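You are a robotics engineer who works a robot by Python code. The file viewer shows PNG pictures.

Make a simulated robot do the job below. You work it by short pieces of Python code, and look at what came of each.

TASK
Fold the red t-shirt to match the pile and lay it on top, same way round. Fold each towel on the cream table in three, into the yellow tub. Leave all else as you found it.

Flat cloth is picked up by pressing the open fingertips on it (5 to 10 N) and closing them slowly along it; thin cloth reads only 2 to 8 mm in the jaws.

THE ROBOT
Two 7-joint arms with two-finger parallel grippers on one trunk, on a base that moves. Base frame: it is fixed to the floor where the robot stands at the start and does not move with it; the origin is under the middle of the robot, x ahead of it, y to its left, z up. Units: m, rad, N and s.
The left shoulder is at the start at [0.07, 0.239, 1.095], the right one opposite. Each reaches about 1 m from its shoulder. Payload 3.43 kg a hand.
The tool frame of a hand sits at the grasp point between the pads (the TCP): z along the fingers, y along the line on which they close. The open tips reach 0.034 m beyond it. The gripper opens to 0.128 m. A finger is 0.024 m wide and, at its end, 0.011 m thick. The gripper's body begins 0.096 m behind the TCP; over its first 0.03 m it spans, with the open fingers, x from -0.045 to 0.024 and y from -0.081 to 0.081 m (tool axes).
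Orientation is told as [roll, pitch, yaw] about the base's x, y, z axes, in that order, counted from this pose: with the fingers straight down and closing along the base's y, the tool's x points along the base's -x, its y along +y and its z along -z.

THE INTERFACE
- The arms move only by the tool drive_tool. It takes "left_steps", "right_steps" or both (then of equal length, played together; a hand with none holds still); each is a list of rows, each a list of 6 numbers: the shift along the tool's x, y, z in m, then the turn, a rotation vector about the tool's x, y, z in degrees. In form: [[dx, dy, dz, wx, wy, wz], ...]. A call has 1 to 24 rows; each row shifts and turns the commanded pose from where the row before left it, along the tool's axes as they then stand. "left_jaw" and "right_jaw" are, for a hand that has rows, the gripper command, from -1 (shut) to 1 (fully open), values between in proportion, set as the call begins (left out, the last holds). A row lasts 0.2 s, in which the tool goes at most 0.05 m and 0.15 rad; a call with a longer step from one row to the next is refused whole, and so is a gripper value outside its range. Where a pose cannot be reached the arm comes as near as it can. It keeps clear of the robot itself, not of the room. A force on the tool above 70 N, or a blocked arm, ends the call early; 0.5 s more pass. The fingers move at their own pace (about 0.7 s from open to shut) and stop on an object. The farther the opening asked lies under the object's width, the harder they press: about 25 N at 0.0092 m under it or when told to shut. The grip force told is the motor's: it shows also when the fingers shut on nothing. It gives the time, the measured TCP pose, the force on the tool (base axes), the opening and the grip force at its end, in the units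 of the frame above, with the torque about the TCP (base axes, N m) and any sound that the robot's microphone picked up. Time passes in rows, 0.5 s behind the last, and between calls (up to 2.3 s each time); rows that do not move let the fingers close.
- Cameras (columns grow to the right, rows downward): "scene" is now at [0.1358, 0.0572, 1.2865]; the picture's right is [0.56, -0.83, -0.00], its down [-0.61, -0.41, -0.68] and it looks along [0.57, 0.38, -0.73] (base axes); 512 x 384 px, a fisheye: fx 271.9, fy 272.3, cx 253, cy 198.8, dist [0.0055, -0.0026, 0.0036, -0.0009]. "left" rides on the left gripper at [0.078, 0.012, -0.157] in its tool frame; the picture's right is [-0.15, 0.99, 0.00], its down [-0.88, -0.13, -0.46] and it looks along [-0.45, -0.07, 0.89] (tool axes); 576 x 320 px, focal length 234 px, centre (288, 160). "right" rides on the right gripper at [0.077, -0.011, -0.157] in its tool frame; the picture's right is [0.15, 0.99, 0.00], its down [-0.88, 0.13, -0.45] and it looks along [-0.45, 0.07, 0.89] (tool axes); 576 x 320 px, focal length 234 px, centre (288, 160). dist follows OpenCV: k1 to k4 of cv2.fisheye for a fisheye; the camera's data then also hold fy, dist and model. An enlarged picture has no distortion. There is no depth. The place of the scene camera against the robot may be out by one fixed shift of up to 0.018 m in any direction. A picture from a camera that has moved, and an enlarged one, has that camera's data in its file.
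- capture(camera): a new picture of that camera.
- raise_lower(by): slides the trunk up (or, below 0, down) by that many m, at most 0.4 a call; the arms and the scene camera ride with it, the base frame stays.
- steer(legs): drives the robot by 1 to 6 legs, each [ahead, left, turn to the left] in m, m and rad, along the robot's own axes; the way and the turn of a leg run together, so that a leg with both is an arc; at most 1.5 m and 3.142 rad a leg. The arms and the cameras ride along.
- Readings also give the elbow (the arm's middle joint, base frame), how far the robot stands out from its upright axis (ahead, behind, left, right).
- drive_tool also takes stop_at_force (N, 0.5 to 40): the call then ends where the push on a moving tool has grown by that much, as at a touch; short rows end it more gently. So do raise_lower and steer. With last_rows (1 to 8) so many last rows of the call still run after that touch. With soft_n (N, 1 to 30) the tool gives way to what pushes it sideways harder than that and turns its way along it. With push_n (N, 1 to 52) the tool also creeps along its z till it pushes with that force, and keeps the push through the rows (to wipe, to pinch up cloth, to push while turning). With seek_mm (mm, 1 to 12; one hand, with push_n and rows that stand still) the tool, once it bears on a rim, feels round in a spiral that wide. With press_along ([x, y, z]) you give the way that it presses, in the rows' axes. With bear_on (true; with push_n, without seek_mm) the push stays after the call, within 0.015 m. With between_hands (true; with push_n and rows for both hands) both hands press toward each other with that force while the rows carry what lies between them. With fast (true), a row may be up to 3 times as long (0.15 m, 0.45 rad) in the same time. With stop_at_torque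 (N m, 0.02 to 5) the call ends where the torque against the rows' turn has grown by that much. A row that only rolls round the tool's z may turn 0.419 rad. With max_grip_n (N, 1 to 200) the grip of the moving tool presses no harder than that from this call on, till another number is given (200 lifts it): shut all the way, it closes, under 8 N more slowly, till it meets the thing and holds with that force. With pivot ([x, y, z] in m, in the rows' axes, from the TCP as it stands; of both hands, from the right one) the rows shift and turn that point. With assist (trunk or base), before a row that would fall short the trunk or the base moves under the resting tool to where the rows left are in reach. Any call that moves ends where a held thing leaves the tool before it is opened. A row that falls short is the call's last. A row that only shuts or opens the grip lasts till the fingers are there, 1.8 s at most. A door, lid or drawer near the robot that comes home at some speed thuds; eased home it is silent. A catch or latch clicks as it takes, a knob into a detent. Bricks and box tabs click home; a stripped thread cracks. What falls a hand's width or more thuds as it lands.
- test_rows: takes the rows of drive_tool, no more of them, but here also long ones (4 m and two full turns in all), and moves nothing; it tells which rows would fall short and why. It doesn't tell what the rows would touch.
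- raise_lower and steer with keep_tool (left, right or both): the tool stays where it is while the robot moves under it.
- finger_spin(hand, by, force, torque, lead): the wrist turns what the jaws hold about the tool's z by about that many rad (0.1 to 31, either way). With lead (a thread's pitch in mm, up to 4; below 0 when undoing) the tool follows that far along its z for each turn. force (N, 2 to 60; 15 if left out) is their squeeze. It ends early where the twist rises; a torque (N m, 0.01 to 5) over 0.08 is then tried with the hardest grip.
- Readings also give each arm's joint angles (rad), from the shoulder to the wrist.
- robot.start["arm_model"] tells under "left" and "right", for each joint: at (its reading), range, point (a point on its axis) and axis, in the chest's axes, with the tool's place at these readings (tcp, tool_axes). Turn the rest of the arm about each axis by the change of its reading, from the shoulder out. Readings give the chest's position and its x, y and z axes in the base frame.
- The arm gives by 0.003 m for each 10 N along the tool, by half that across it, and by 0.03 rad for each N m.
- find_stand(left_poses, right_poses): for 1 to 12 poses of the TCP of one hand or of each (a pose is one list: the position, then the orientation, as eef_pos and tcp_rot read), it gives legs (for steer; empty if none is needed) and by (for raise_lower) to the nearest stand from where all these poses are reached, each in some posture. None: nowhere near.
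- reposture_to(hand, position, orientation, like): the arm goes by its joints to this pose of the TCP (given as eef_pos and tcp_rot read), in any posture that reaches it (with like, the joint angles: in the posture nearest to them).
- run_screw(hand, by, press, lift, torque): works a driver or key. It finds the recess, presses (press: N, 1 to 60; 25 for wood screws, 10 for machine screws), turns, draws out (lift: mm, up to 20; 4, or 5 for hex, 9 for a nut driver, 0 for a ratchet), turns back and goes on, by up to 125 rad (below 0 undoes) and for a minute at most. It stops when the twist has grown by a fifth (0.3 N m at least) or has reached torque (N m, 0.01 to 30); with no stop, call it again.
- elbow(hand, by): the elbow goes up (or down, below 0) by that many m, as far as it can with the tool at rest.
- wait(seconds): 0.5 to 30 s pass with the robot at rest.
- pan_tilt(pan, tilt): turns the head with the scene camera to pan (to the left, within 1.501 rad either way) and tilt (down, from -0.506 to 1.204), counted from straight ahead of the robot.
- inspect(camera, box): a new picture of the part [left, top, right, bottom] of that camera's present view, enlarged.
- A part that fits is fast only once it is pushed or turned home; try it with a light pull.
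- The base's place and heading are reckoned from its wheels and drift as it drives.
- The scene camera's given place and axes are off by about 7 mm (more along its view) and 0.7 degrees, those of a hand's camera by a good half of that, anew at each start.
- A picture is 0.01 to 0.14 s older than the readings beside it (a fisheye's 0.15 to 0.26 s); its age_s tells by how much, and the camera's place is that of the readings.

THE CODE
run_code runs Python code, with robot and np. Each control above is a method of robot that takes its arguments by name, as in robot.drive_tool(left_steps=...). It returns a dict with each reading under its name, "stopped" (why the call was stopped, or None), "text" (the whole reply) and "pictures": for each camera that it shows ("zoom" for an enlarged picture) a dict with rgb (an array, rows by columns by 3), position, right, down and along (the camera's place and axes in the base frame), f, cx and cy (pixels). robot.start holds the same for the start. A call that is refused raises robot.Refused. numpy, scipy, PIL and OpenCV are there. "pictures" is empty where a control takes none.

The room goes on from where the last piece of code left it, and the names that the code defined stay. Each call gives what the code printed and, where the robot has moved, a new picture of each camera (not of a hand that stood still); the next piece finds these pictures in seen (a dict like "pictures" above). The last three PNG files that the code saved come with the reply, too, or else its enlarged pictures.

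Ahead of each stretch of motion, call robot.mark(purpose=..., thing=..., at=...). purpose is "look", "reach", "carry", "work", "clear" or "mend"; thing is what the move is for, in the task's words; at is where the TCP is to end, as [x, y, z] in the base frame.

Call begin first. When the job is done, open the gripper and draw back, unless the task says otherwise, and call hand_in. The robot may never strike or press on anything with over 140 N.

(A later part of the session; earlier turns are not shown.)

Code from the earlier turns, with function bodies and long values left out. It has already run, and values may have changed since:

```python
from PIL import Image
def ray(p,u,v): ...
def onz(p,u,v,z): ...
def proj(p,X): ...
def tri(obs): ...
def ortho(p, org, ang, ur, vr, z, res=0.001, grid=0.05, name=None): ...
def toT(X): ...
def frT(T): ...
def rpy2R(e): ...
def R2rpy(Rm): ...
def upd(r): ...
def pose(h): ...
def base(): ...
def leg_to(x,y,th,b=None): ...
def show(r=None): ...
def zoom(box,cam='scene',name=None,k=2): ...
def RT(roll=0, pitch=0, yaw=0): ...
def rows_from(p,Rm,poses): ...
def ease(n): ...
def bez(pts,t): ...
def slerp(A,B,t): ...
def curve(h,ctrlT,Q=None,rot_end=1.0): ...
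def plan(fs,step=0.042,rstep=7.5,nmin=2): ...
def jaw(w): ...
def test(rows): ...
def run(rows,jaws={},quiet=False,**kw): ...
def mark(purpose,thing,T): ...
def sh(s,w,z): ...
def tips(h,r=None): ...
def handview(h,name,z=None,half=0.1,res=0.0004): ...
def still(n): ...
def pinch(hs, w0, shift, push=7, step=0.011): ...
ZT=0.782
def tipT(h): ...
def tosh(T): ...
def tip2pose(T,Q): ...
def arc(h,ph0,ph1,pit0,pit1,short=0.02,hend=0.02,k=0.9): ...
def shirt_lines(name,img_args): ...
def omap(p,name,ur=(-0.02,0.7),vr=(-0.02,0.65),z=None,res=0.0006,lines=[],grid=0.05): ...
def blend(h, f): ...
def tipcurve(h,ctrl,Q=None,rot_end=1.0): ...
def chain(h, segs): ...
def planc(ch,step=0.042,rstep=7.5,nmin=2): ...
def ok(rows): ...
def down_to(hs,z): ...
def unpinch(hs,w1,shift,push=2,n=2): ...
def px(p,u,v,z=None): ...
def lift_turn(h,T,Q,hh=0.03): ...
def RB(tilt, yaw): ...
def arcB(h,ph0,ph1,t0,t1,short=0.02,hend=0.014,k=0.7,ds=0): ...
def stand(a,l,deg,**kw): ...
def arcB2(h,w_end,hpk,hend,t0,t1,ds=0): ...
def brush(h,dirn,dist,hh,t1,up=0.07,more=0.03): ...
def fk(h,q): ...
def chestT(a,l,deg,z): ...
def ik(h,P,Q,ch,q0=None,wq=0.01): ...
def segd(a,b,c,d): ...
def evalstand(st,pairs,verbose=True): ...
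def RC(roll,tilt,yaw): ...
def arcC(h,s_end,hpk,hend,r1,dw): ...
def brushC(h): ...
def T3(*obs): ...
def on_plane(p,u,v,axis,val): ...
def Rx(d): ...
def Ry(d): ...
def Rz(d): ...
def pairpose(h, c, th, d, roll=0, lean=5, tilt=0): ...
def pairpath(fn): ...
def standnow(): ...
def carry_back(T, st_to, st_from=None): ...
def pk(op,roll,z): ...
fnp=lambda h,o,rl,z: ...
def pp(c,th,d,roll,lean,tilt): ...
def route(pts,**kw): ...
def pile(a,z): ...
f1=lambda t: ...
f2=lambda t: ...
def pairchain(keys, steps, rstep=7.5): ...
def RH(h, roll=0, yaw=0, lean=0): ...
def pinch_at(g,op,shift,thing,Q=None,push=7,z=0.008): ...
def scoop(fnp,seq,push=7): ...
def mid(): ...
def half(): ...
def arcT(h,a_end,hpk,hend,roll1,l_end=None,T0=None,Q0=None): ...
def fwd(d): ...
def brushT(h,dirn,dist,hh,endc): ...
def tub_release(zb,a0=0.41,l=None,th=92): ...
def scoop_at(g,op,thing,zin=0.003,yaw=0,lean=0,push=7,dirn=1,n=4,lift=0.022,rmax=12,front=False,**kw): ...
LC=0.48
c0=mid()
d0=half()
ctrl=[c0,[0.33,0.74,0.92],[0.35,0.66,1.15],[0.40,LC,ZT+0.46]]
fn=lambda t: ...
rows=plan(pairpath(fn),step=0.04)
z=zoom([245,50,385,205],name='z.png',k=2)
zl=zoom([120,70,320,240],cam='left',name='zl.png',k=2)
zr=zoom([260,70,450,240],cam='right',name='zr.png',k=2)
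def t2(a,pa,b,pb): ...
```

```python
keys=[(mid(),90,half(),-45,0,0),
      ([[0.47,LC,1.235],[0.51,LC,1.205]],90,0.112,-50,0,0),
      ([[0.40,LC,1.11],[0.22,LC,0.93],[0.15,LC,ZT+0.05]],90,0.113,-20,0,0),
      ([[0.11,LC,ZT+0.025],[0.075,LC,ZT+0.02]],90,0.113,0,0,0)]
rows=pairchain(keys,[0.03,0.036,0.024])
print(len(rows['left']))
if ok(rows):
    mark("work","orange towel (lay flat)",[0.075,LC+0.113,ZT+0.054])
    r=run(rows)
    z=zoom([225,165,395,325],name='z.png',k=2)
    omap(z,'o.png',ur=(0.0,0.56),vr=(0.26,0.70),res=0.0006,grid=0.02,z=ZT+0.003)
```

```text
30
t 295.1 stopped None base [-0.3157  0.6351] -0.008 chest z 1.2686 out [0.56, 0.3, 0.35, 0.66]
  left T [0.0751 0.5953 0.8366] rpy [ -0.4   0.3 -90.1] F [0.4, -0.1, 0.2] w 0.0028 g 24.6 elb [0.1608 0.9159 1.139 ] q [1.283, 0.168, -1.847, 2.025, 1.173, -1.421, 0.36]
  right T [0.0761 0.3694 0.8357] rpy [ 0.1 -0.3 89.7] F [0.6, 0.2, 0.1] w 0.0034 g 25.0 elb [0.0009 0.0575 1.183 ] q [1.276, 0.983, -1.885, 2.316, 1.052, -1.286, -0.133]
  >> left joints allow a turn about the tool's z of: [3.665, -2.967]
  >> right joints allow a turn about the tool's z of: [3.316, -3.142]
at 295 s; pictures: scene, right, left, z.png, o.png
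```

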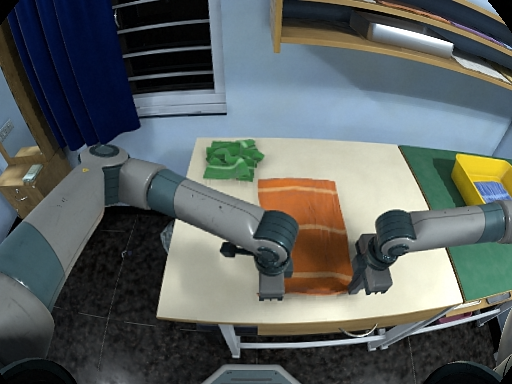

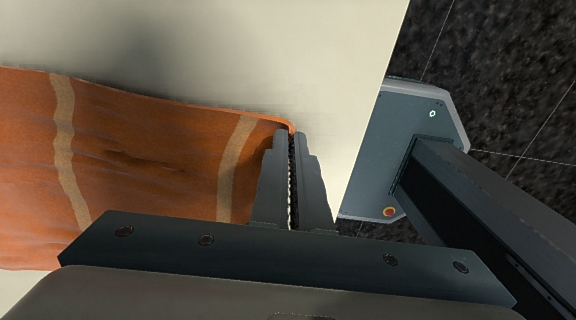

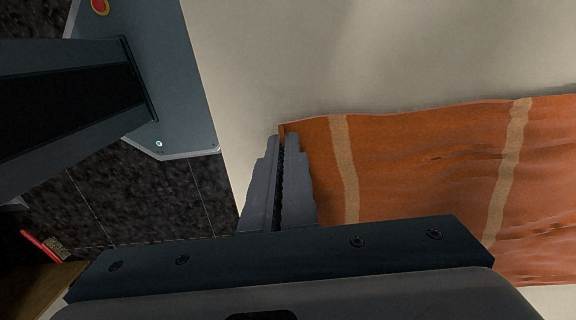

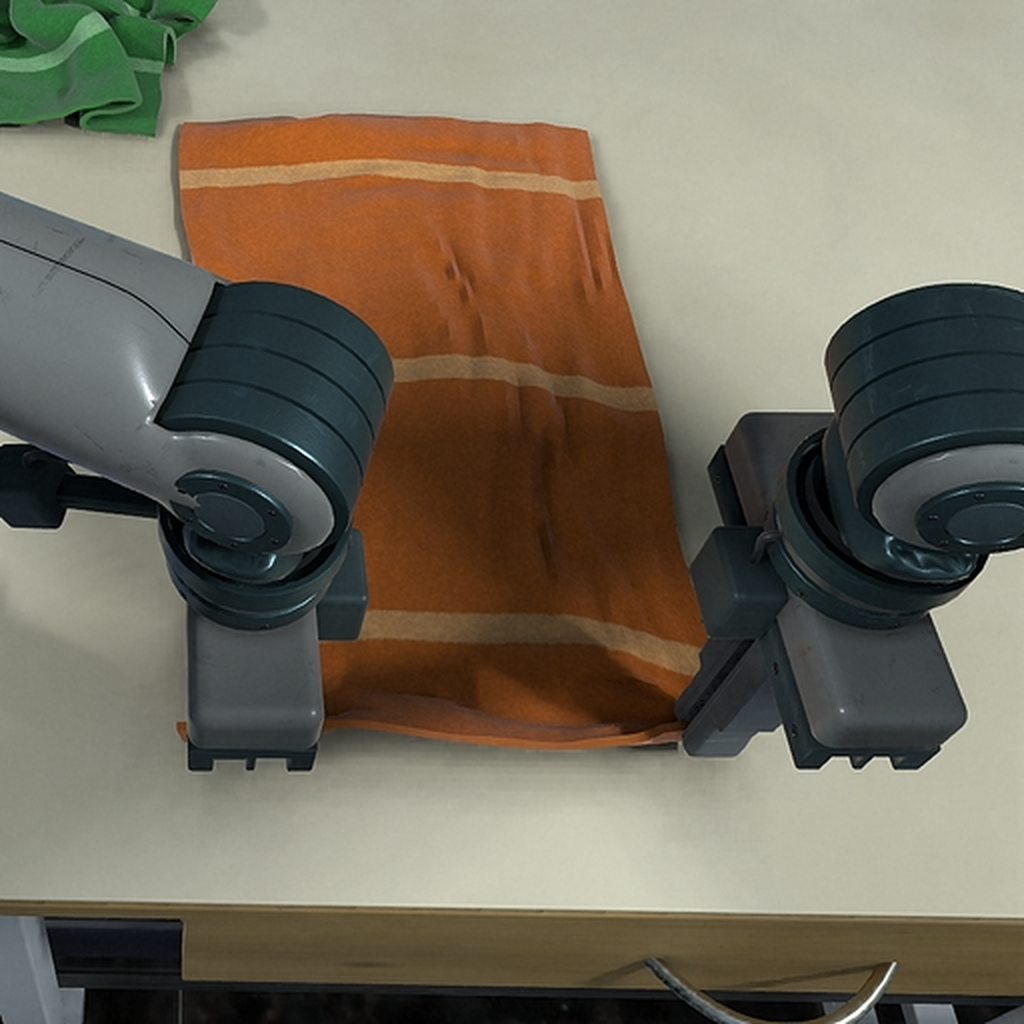

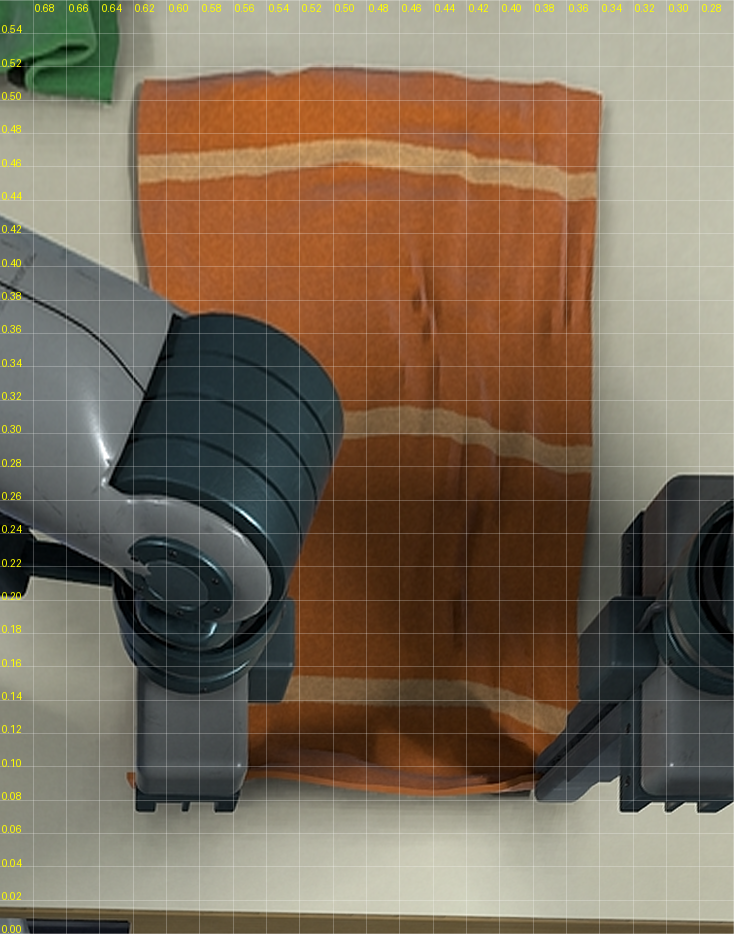

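```python
pl=robot.capture(camera='left')['pictures']['left']; pr=robot.capture(camera='right')['pictures']['right']
omap(pl,'ol.png',ur=(0.02,0.40),vr=(0.44,0.68),res=0.0005,grid=0.02,z=ZT+0.003)
omap(pr,'or.png',ur=(0.02,0.40),vr=(0.28,0.52),res=0.0005,grid=0.02,z=ZT+0.003)
A=Image.open('ol.png');B=Image.open('or.png');C=Image.new('RGB',(A.size[0]+B.size[0]+10,A.size[1]));C.paste(A,(0,0));C.paste(B,(A.size[0]+10,0));C.save('c.png')
zl=zoom([230,90,370,170],cam='left',name='zl.png',k=2); zr=zoom([210,90,350,170],cam='right',name='zr.png',k=2)
```

```text
at 295 s; pictures: c.png, zl.png, zr.png
```

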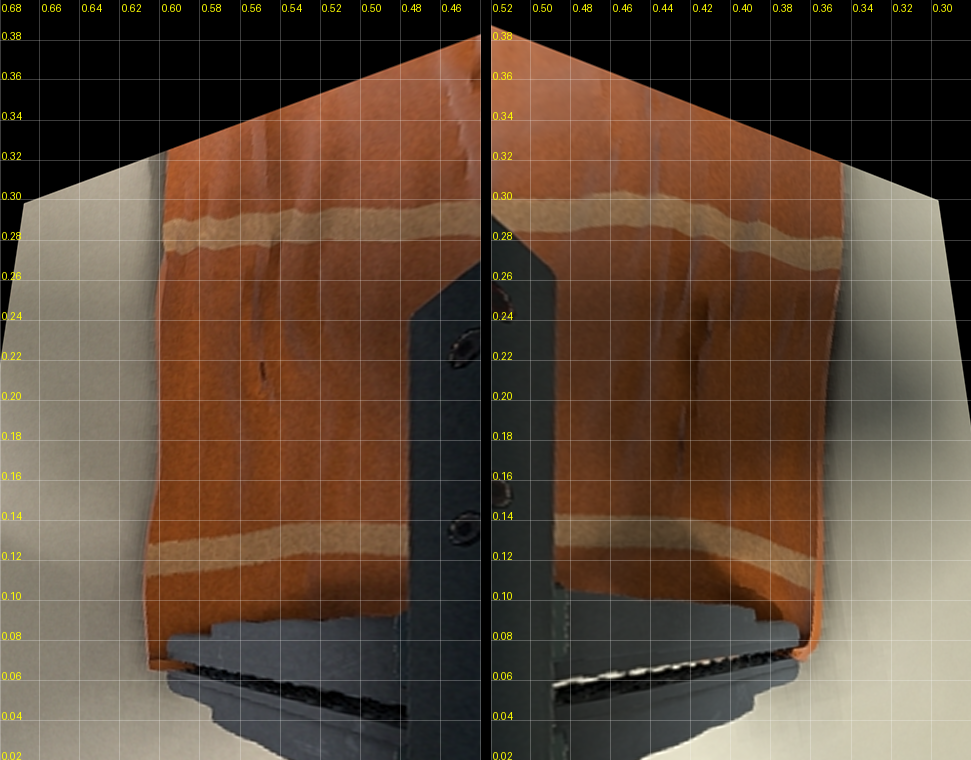

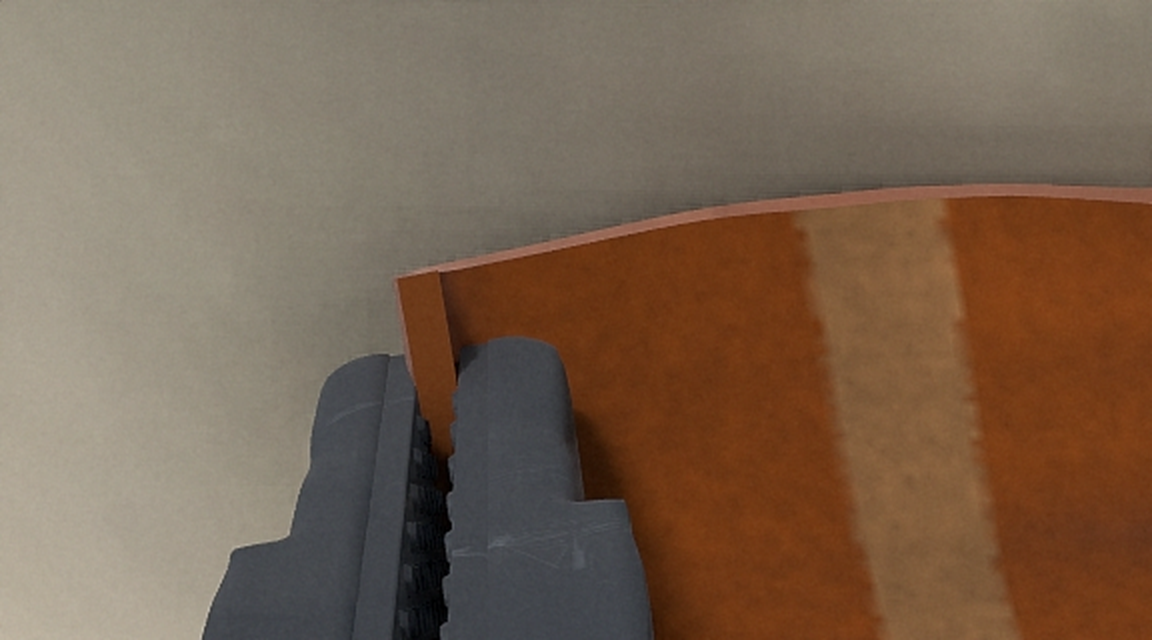

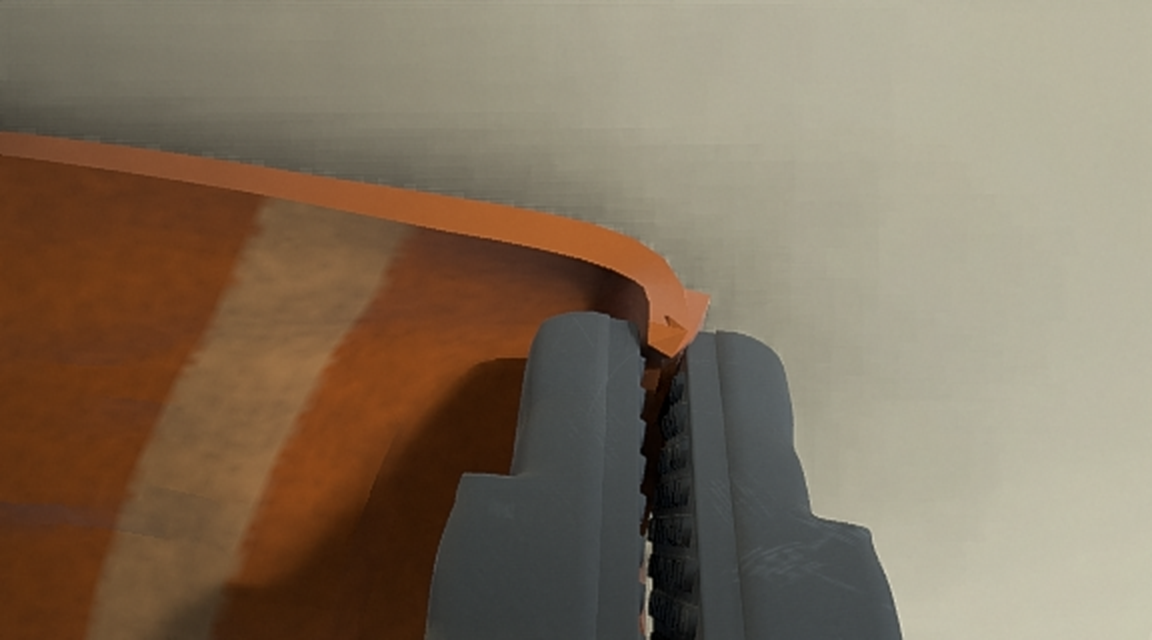

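```python
mark("work","orange towel (first fold)",[0.28,0.586,ZT+0.05])
r=stand(-0.316,0.50,0,keep_tool='both')
print(tipT('left'),tipT('right'))
TL={'left':np.array([0.030,0.593,ZT+0.02]),'right':np.array([0.041,0.366,ZT+0.02])}
rows=plan({h:tipcurve(h,[TL[h]],RH(h,0)) for h in TL},step=0.02)
if ok(rows):
    r=run(rows)
    z=zoom([170,175,340,335],name='z.png',k=2)
    omap(z,'o.png',ur=(0.0,0.56),vr=(0.26,0.70),res=0.0006,grid=0.02,z=ZT+0.003)
    pl=robot.capture(camera='left')['pictures']['left']; pr=robot.capture(camera='right')['pictures']['right']
    def both(ur,vl,vr_,z=ZT+0.003,res=0.0005,name='c.png'):
        pl=robot.capture(camera='left')['pictures']['left']; pr=robot.capture(camera='right')['pictures']['right']
        omap(pl,'/tmp/ol.png',ur=ur,vr=vl,res=res,grid=0.02,z=z); omap(pr,'/tmp/or.png',ur=ur,vr=vr_,res=res,grid=0.02,z=z)
        A=Image.open('/tmp/ol.png');B=Image.open('/tmp/or.png');C=Image.new('RGB',(A.size[0]+B.size[0]+10,A.size[1]));C.paste(A,(0,0));C.paste(B,(A.size[0]+10,0));C.save(name)
        return pl,pr
    both((0.0,0.36),(0.44,0.68),(0.28,0.52))
```

```text
t 298.5 stopped None base [-0.3207  0.5   ] 0.003 chest z 1.2674 out [0.53, 0.3, 0.49, 0.54]
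  left T [0.0742 0.5958 0.8366] rpy [ -0.2   0.2 -90.1] F [-0.1, 0.3, -0.5] w 0.0028 g 25.2 elb [0.1276 0.9177 1.159 ] q [1.318, 0.489, -1.916, 2.238, 1.101, -1.365, 0.26]
  right T [0.0751 0.3695 0.8363] rpy [ 0.  -0.2 89.7] F [0.1, -0.3, -0.3] w 0.0034 g 25.2 elb [0.0969 0.0384 1.141 ] q [1.239, 0.628, -1.831, 2.283, 1.061, -1.415, 0.171]
[0.0741 0.5959 0.8026] [0.0751 0.3696 0.8023]
t 299.7 stopped None base [-0.3207  0.5001] 0.003 chest z 1.2674 out [0.53, 0.3, 0.48, 0.54]
  left T [0.0305 0.5927 0.8356] rpy [ -0.2   0.3 -90.1] F [0.5, 0.3, 0.1] w 0.0028 g 25.1 elb [0.1266 0.9085 1.141 ] q [1.274, 0.464, -1.932, 2.337, 1.033, -1.422, 0.386]
  right T [0.0415 0.3656 0.8366] rpy [ 0.  -0.2 89.7] F [0.4, 0.7, 0.0] w 0.0034 g 24.7 elb [0.0918 0.036  1.13  ] q [1.206, 0.634, -1.848, 2.37, 1.005, -1.454, 0.251]
  >> left joints allow a turn about the tool's z of: [3.84, -2.967]
  >> right joints allow a turn about the tool's z of: [3.142, -3.665]
at 300 s; pictures: scene, right, left, ol.png, or.png, c.png
```

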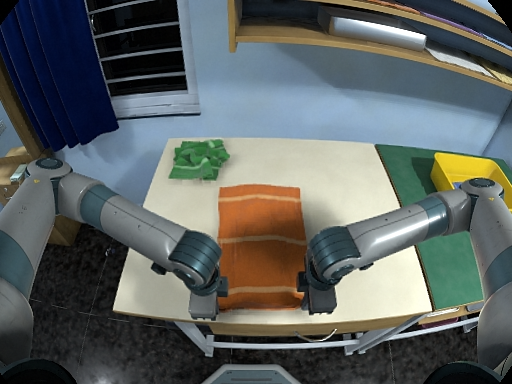

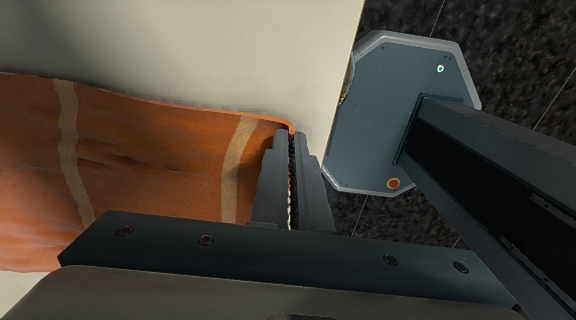

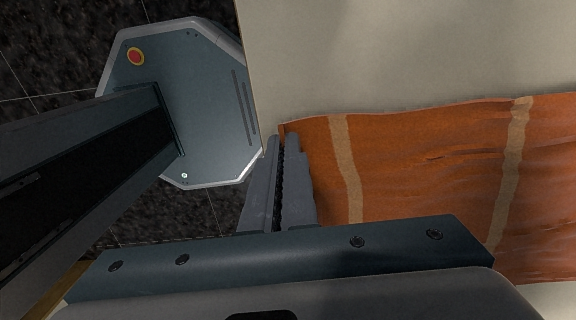

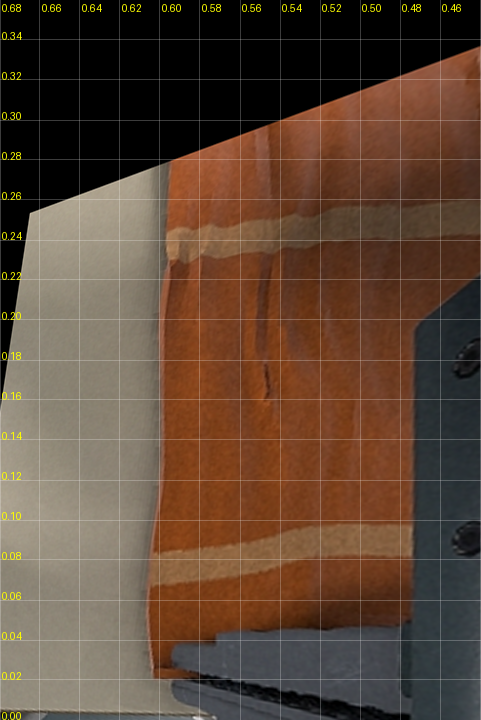

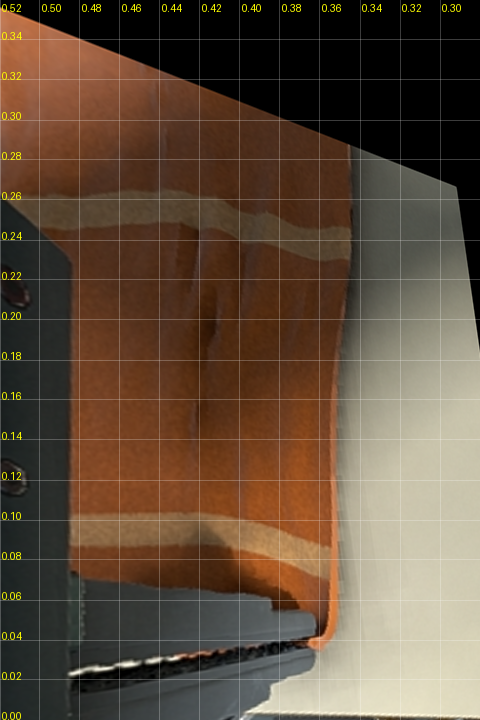

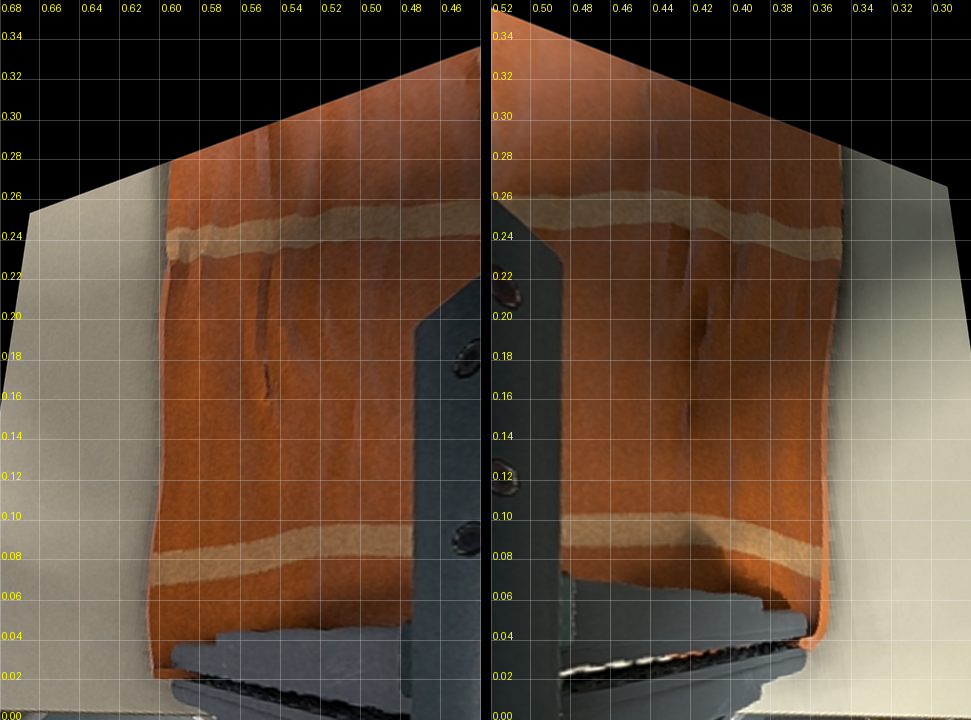

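```python
fs={'left':arcT('left',0.284,0.07,0.016,15,0.585),'right':arcT('right',0.277,0.07,0.016,15,0.358)}
rows=plan(fs,step=0.03)
print(len(rows['left']))
if ok(rows):
    mark("work","orange towel (first fold)",[0.292,0.585,ZT+0.049])
    r=run(rows)
    z=zoom([175,165,345,325],name='z.png',k=2)
    omap(z,'o.png',ur=(0.1,0.52),vr=(0.26,0.70),res=0.0005,grid=0.02,z=ZT+0.006)
    both((0.1,0.5),(0.44,0.68),(0.28,0.52),z=ZT+0.006)
    import os
    for f in('/tmp/ol.png','/tmp/or.png'): os.remove(f)
```

```text
18
t 304.3 stopped None base [-0.3207  0.5001] 0.003 chest z 1.2671 out [0.73, 0.3, 0.42, 0.48]
  left T [0.2923 0.5856 0.8315] rpy [-14.7  -0.2 -90.1] F [0.0, -0.5, 0.2] w 0.0028 g 24.9 elb [0.1559 0.8457 1.169 ] q [1.346, 0.314, -1.763, 1.312, 1.644, -1.398, -0.588]
  right T [0.286  0.3591 0.8306] rpy [15.   0.2 90.1] F [-0.2, 0.3, 0.4] w 0.0034 g 24.7 elb [0.1404 0.1071 1.162 ] q [1.316, 0.449, -1.712, 1.398, 1.595, -1.435, -0.621]
  >> left joints allow a turn about the tool's z of: [2.269, -3.665]
  >> right joints allow a turn about the tool's z of: [3.665, -2.269]
at 304 s; pictures: scene, right, left, z.png, o.png, c.png
```

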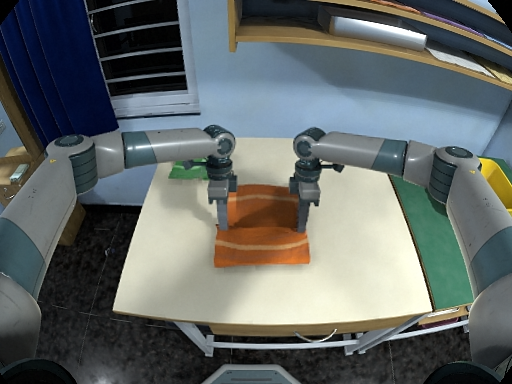

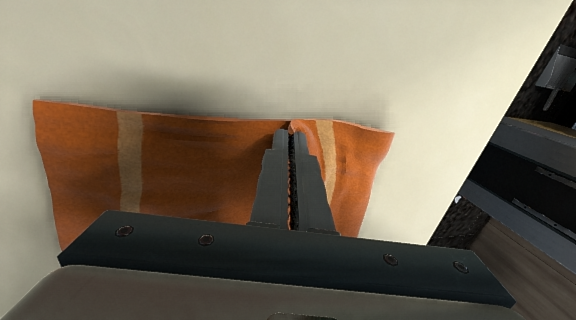

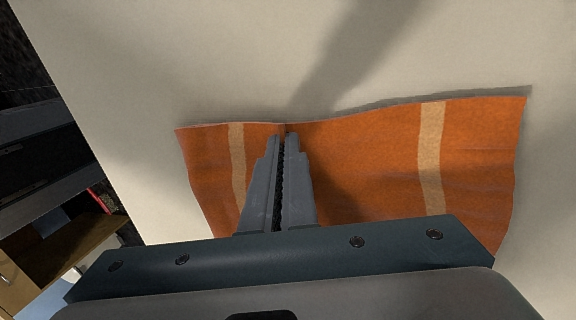

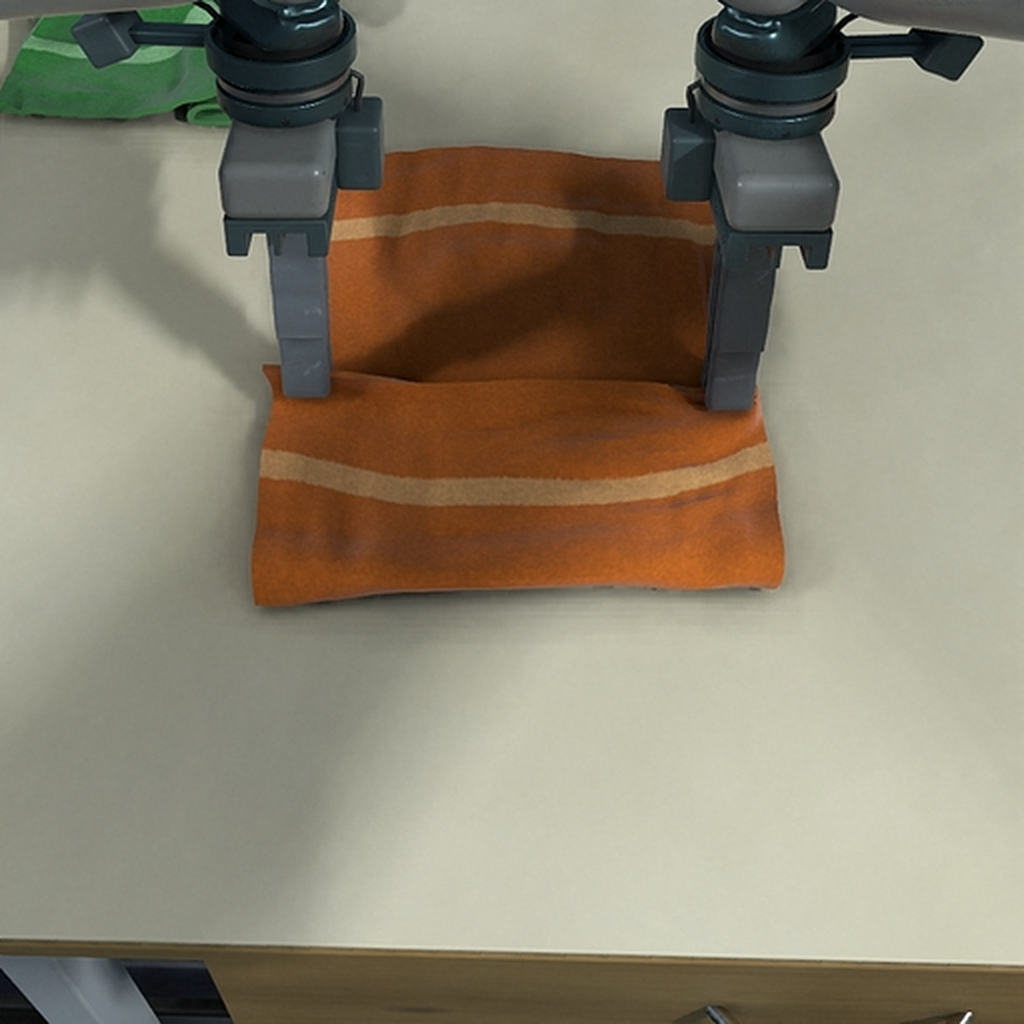

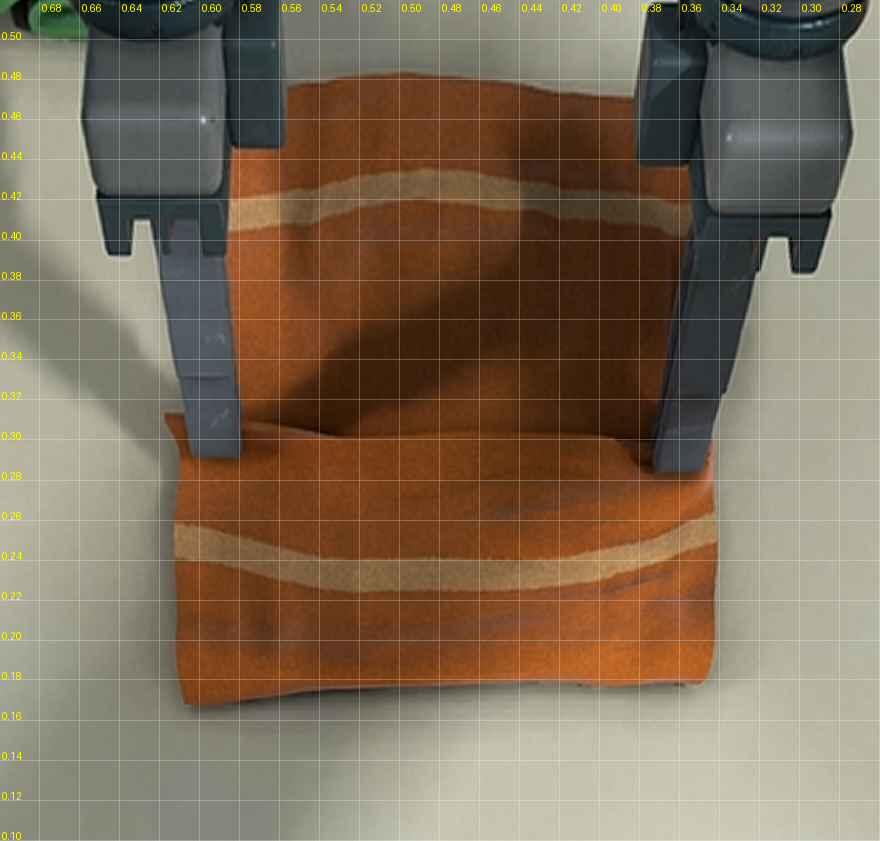

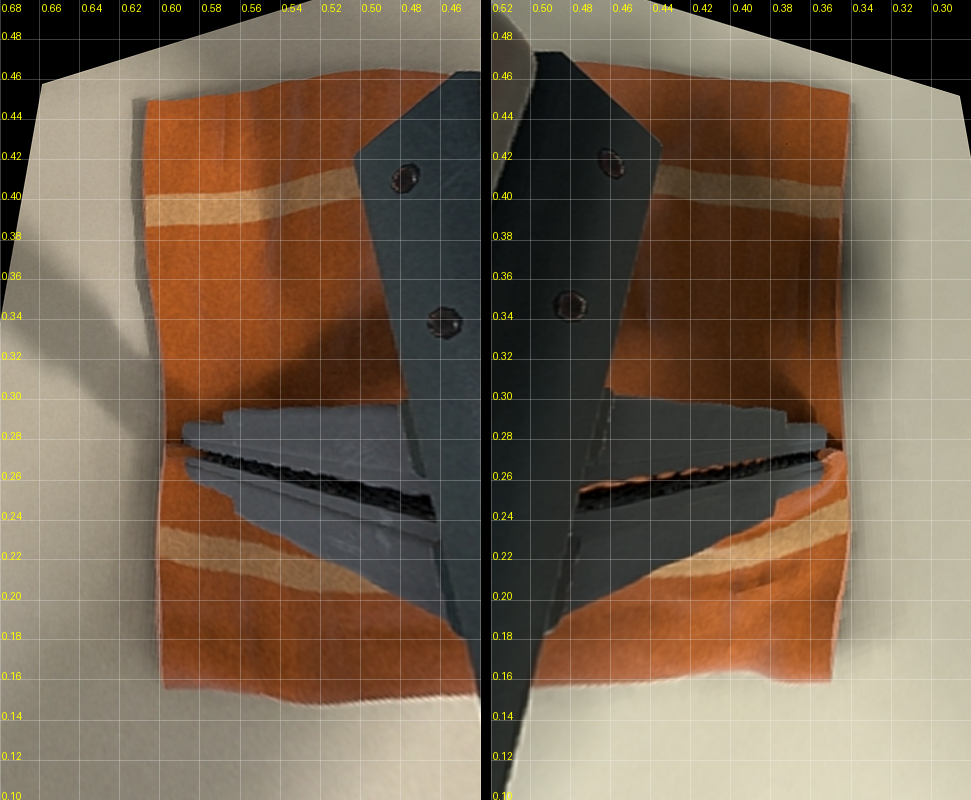

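```python
r=run(fwd({'left':0.012,'right':0.006}),quiet=True)
E={'left':[0.4415,0.591],'right':[0.4415,0.359]}
ch={h:brushT(h,1,0.06,0.011,[[0.42,E[h][1],ZT+0.036],E[h]+[ZT+0.03]]) for h in E}
rows=planc(ch,step=[0.008,0.016,0.03])
print(len(rows['left']))
if ok(rows):
    mark("reach","orange towel's far corners",[0.4415,0.591,ZT+0.064])
    r=run(rows,{'left':0.028,'right':0.028})
    z=zoom([175,150,345,310],name='z.png',k=2)
    both((0.2,0.52),(0.44,0.68),(0.28,0.52),z=ZT+0.004)
    for f in('/tmp/ol.png','/tmp/or.png'): os.remove(f)
    omap(z,'o.png',ur=(0.1,0.52),vr=(0.26,0.70),res=0.0005,grid=0.02,z=ZT+0.006)
```

```text
12
t 308.6 stopped None base [-0.3207  0.5001] 0.003 chest z 1.2681 out [0.82, 0.3, 0.35, 0.4]
  left T [0.4419 0.5909 0.846 ] rpy [ -0.1   0.  -90. ] F [-0.4, -0.5, 0.1] w 0.0279 g 0.0 elb [0.1696 0.7776 1.176 ] q [1.365, 0.155, -1.716, 0.85, 1.529, -1.302, -0.859]
  right T [0.441  0.3592 0.8458] rpy [ 0.  -0.1 90.1] F [-0.3, -0.1, 0.0] w 0.0282 g 0.1 elb [0.1634 0.1774 1.172 ] q [1.346, 0.281, -1.66, 0.946, 1.478, -1.318, -0.883]
  >> left joints allow a turn about the tool's z of: [2.094, -3.84]
  >> right joints allow a turn about the tool's z of: [3.84, -2.094]
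at 309 s; pictures: scene, right, left, z.png, c.png, o.png
```

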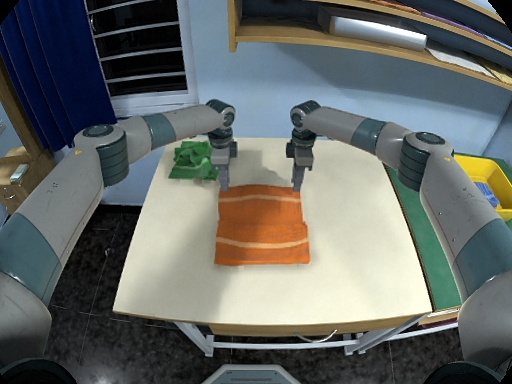

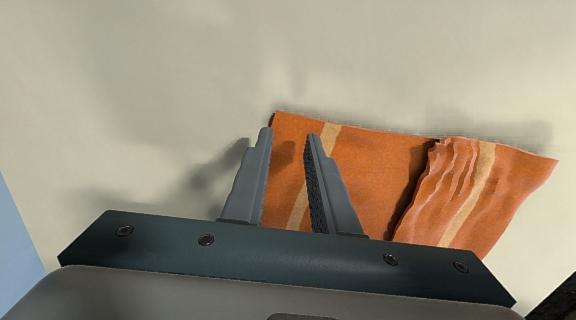

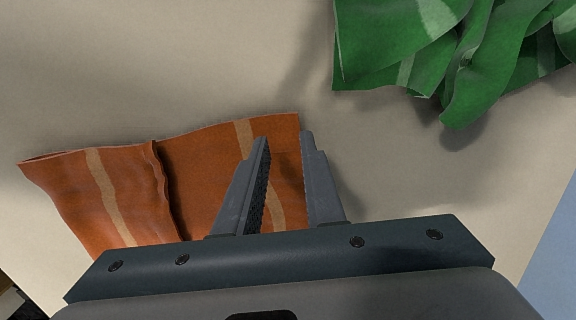

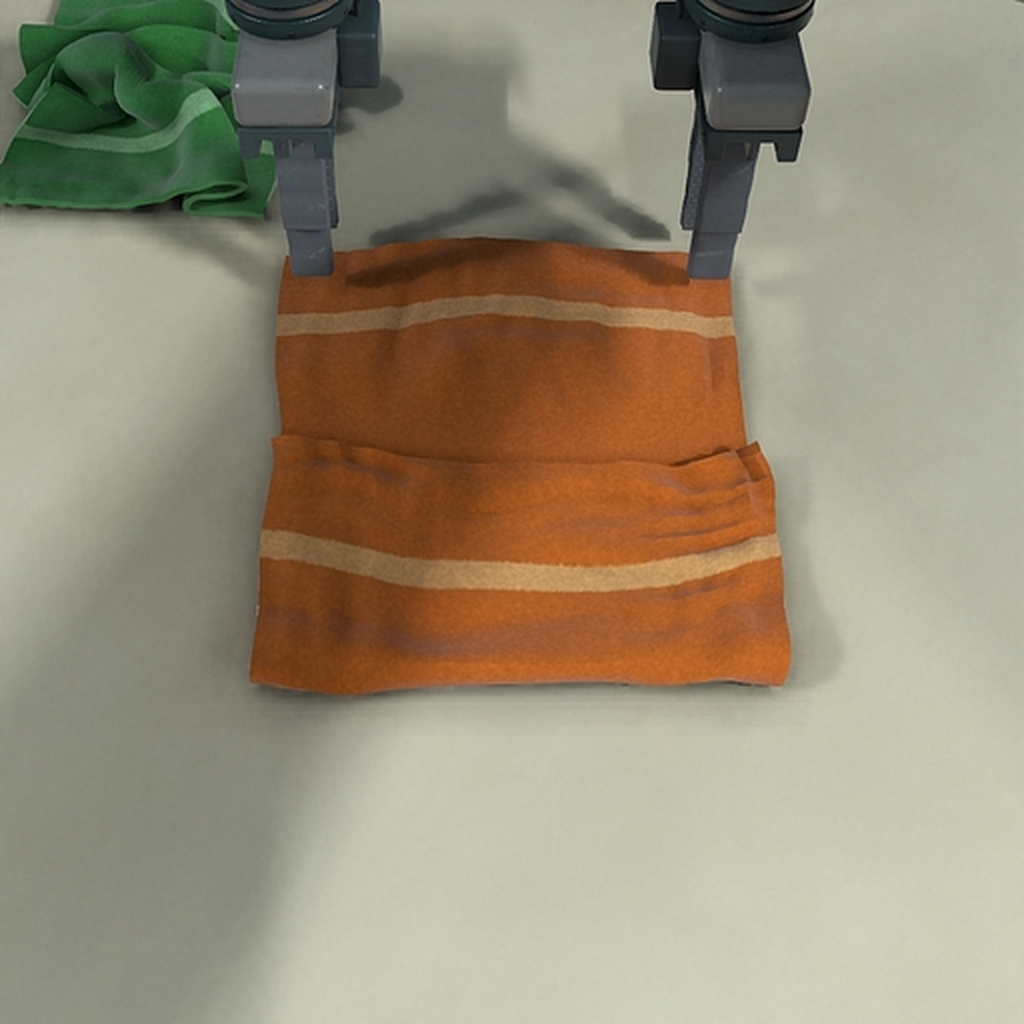

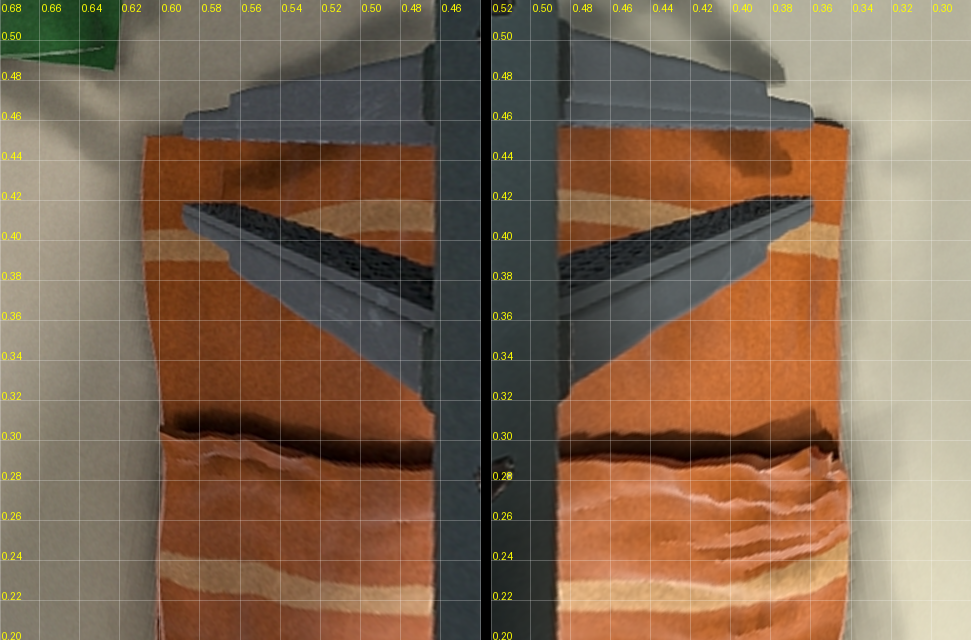

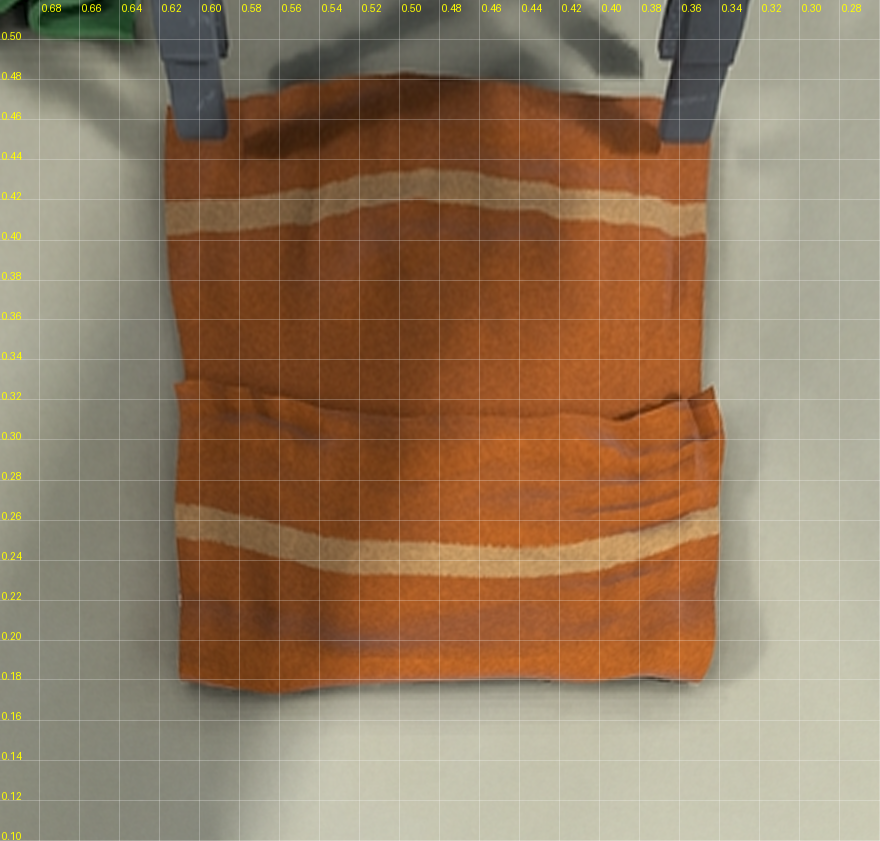

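```python
r=scoop_at({'left':[0.423,0.592],'right':[0.423,0.360]},0.043,"orange towel's far corners",zin=0.002,dirn=-1,rmax=3)
zl=zoom([230,90,370,170],cam='left',name='zl.png',k=2); zr=zoom([210,90,350,170],cam='right',name='zr.png',k=2)
both((0.2,0.52),(0.44,0.68),(0.28,0.52),z=ZT+0.004)
for f in('/tmp/ol.png','/tmp/or.png'): os.remove(f)
```

```text
touch [('left', 7.1, [0.002, 0.0]), ('right', 7.4, [-0.0004, 0.0017])]
[('left', 0.0322, 6.9, [0.0022, 0.0003]), ('right', 0.0325, 6.7, [-0.0002, 0.0016])]
[('left', 0.0236, 6.1, [0.0024, 0.0007]), ('right', 0.0223, 6.3, [0.0002, 0.0017])]
t 314.7 stopped stopped in row 2 (left hand): the held thing left the tool; the commanded pose is now the measured one base [-0.3208  0.5002] 0.003 chest z 1.268 out [0.82, 0.3, 0.34, 0.38]
  left T [0.4322 0.5925 0.8185] rpy [ -2.8  -0.2 -90. ] F [1.9, 0.9, 2.8] w 0.013 g 0.8 elb [0.1648 0.7666 1.156 ] q [1.316, 0.129, -1.693, 0.775, 1.531, -1.316, -0.913]
  right T [0.4353 0.3608 0.8177] rpy [ 2.6 -0.1 90. ] F [-0.2, -0.2, 2.0] w 0.0127 g 0.4 elb [0.1619 0.1948 1.152 ] q [1.299, 0.239, -1.639, 0.845, 1.484, -1.33, -0.942]
  >> left joints allow a turn about the tool's z of: [1.92, -3.84]
  >> right joints allow a turn about the tool's z of: [4.014, -1.92]
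  >> stopped in row 2 (left hand): the held thing left the tool; the commanded pose is now the measured one
[('left', 0.013, 2.8, [0.0031, 0.002]), ('right', 0.0127, 2.0, [0.0012, 0.0023])]
[('left', 0.0056, 6.4, [0.0029, 0.0021]), ('right', 0.0062, 6.0, [0.0008, 0.0015])]
t 315.5 stopped None base [-0.3207  0.5001] 0.003 chest z 1.2683 out [0.82, 0.3, 0.34, 0.39]
  left T [0.4305 0.5927 0.8185] rpy [ -2.8  -0.2 -89.8] F [2.0, 0.6, 6.4] w 0.0056 g 4.3 elb [0.1648 0.7697 1.156 ] q [1.314, 0.136, -1.693, 0.789, 1.527, -1.314, -0.902]
  right T [0.434  0.3608 0.8171] rpy [ 2.4 -0.1 90. ] F [3.9, 1.7, 6.0] w 0.0062 g 7.3 elb [0.161 0.192 1.152] q [1.297, 0.246, -1.639, 0.86, 1.477, -1.325, -0.932]
  >> left joints allow a turn about the tool's z of: [1.92, -3.84]
  >> right joints allow a turn about the tool's z of: [4.014, -1.92]
at 316 s; pictures: scene, right, left, zl.png, zr.png, c.png
```

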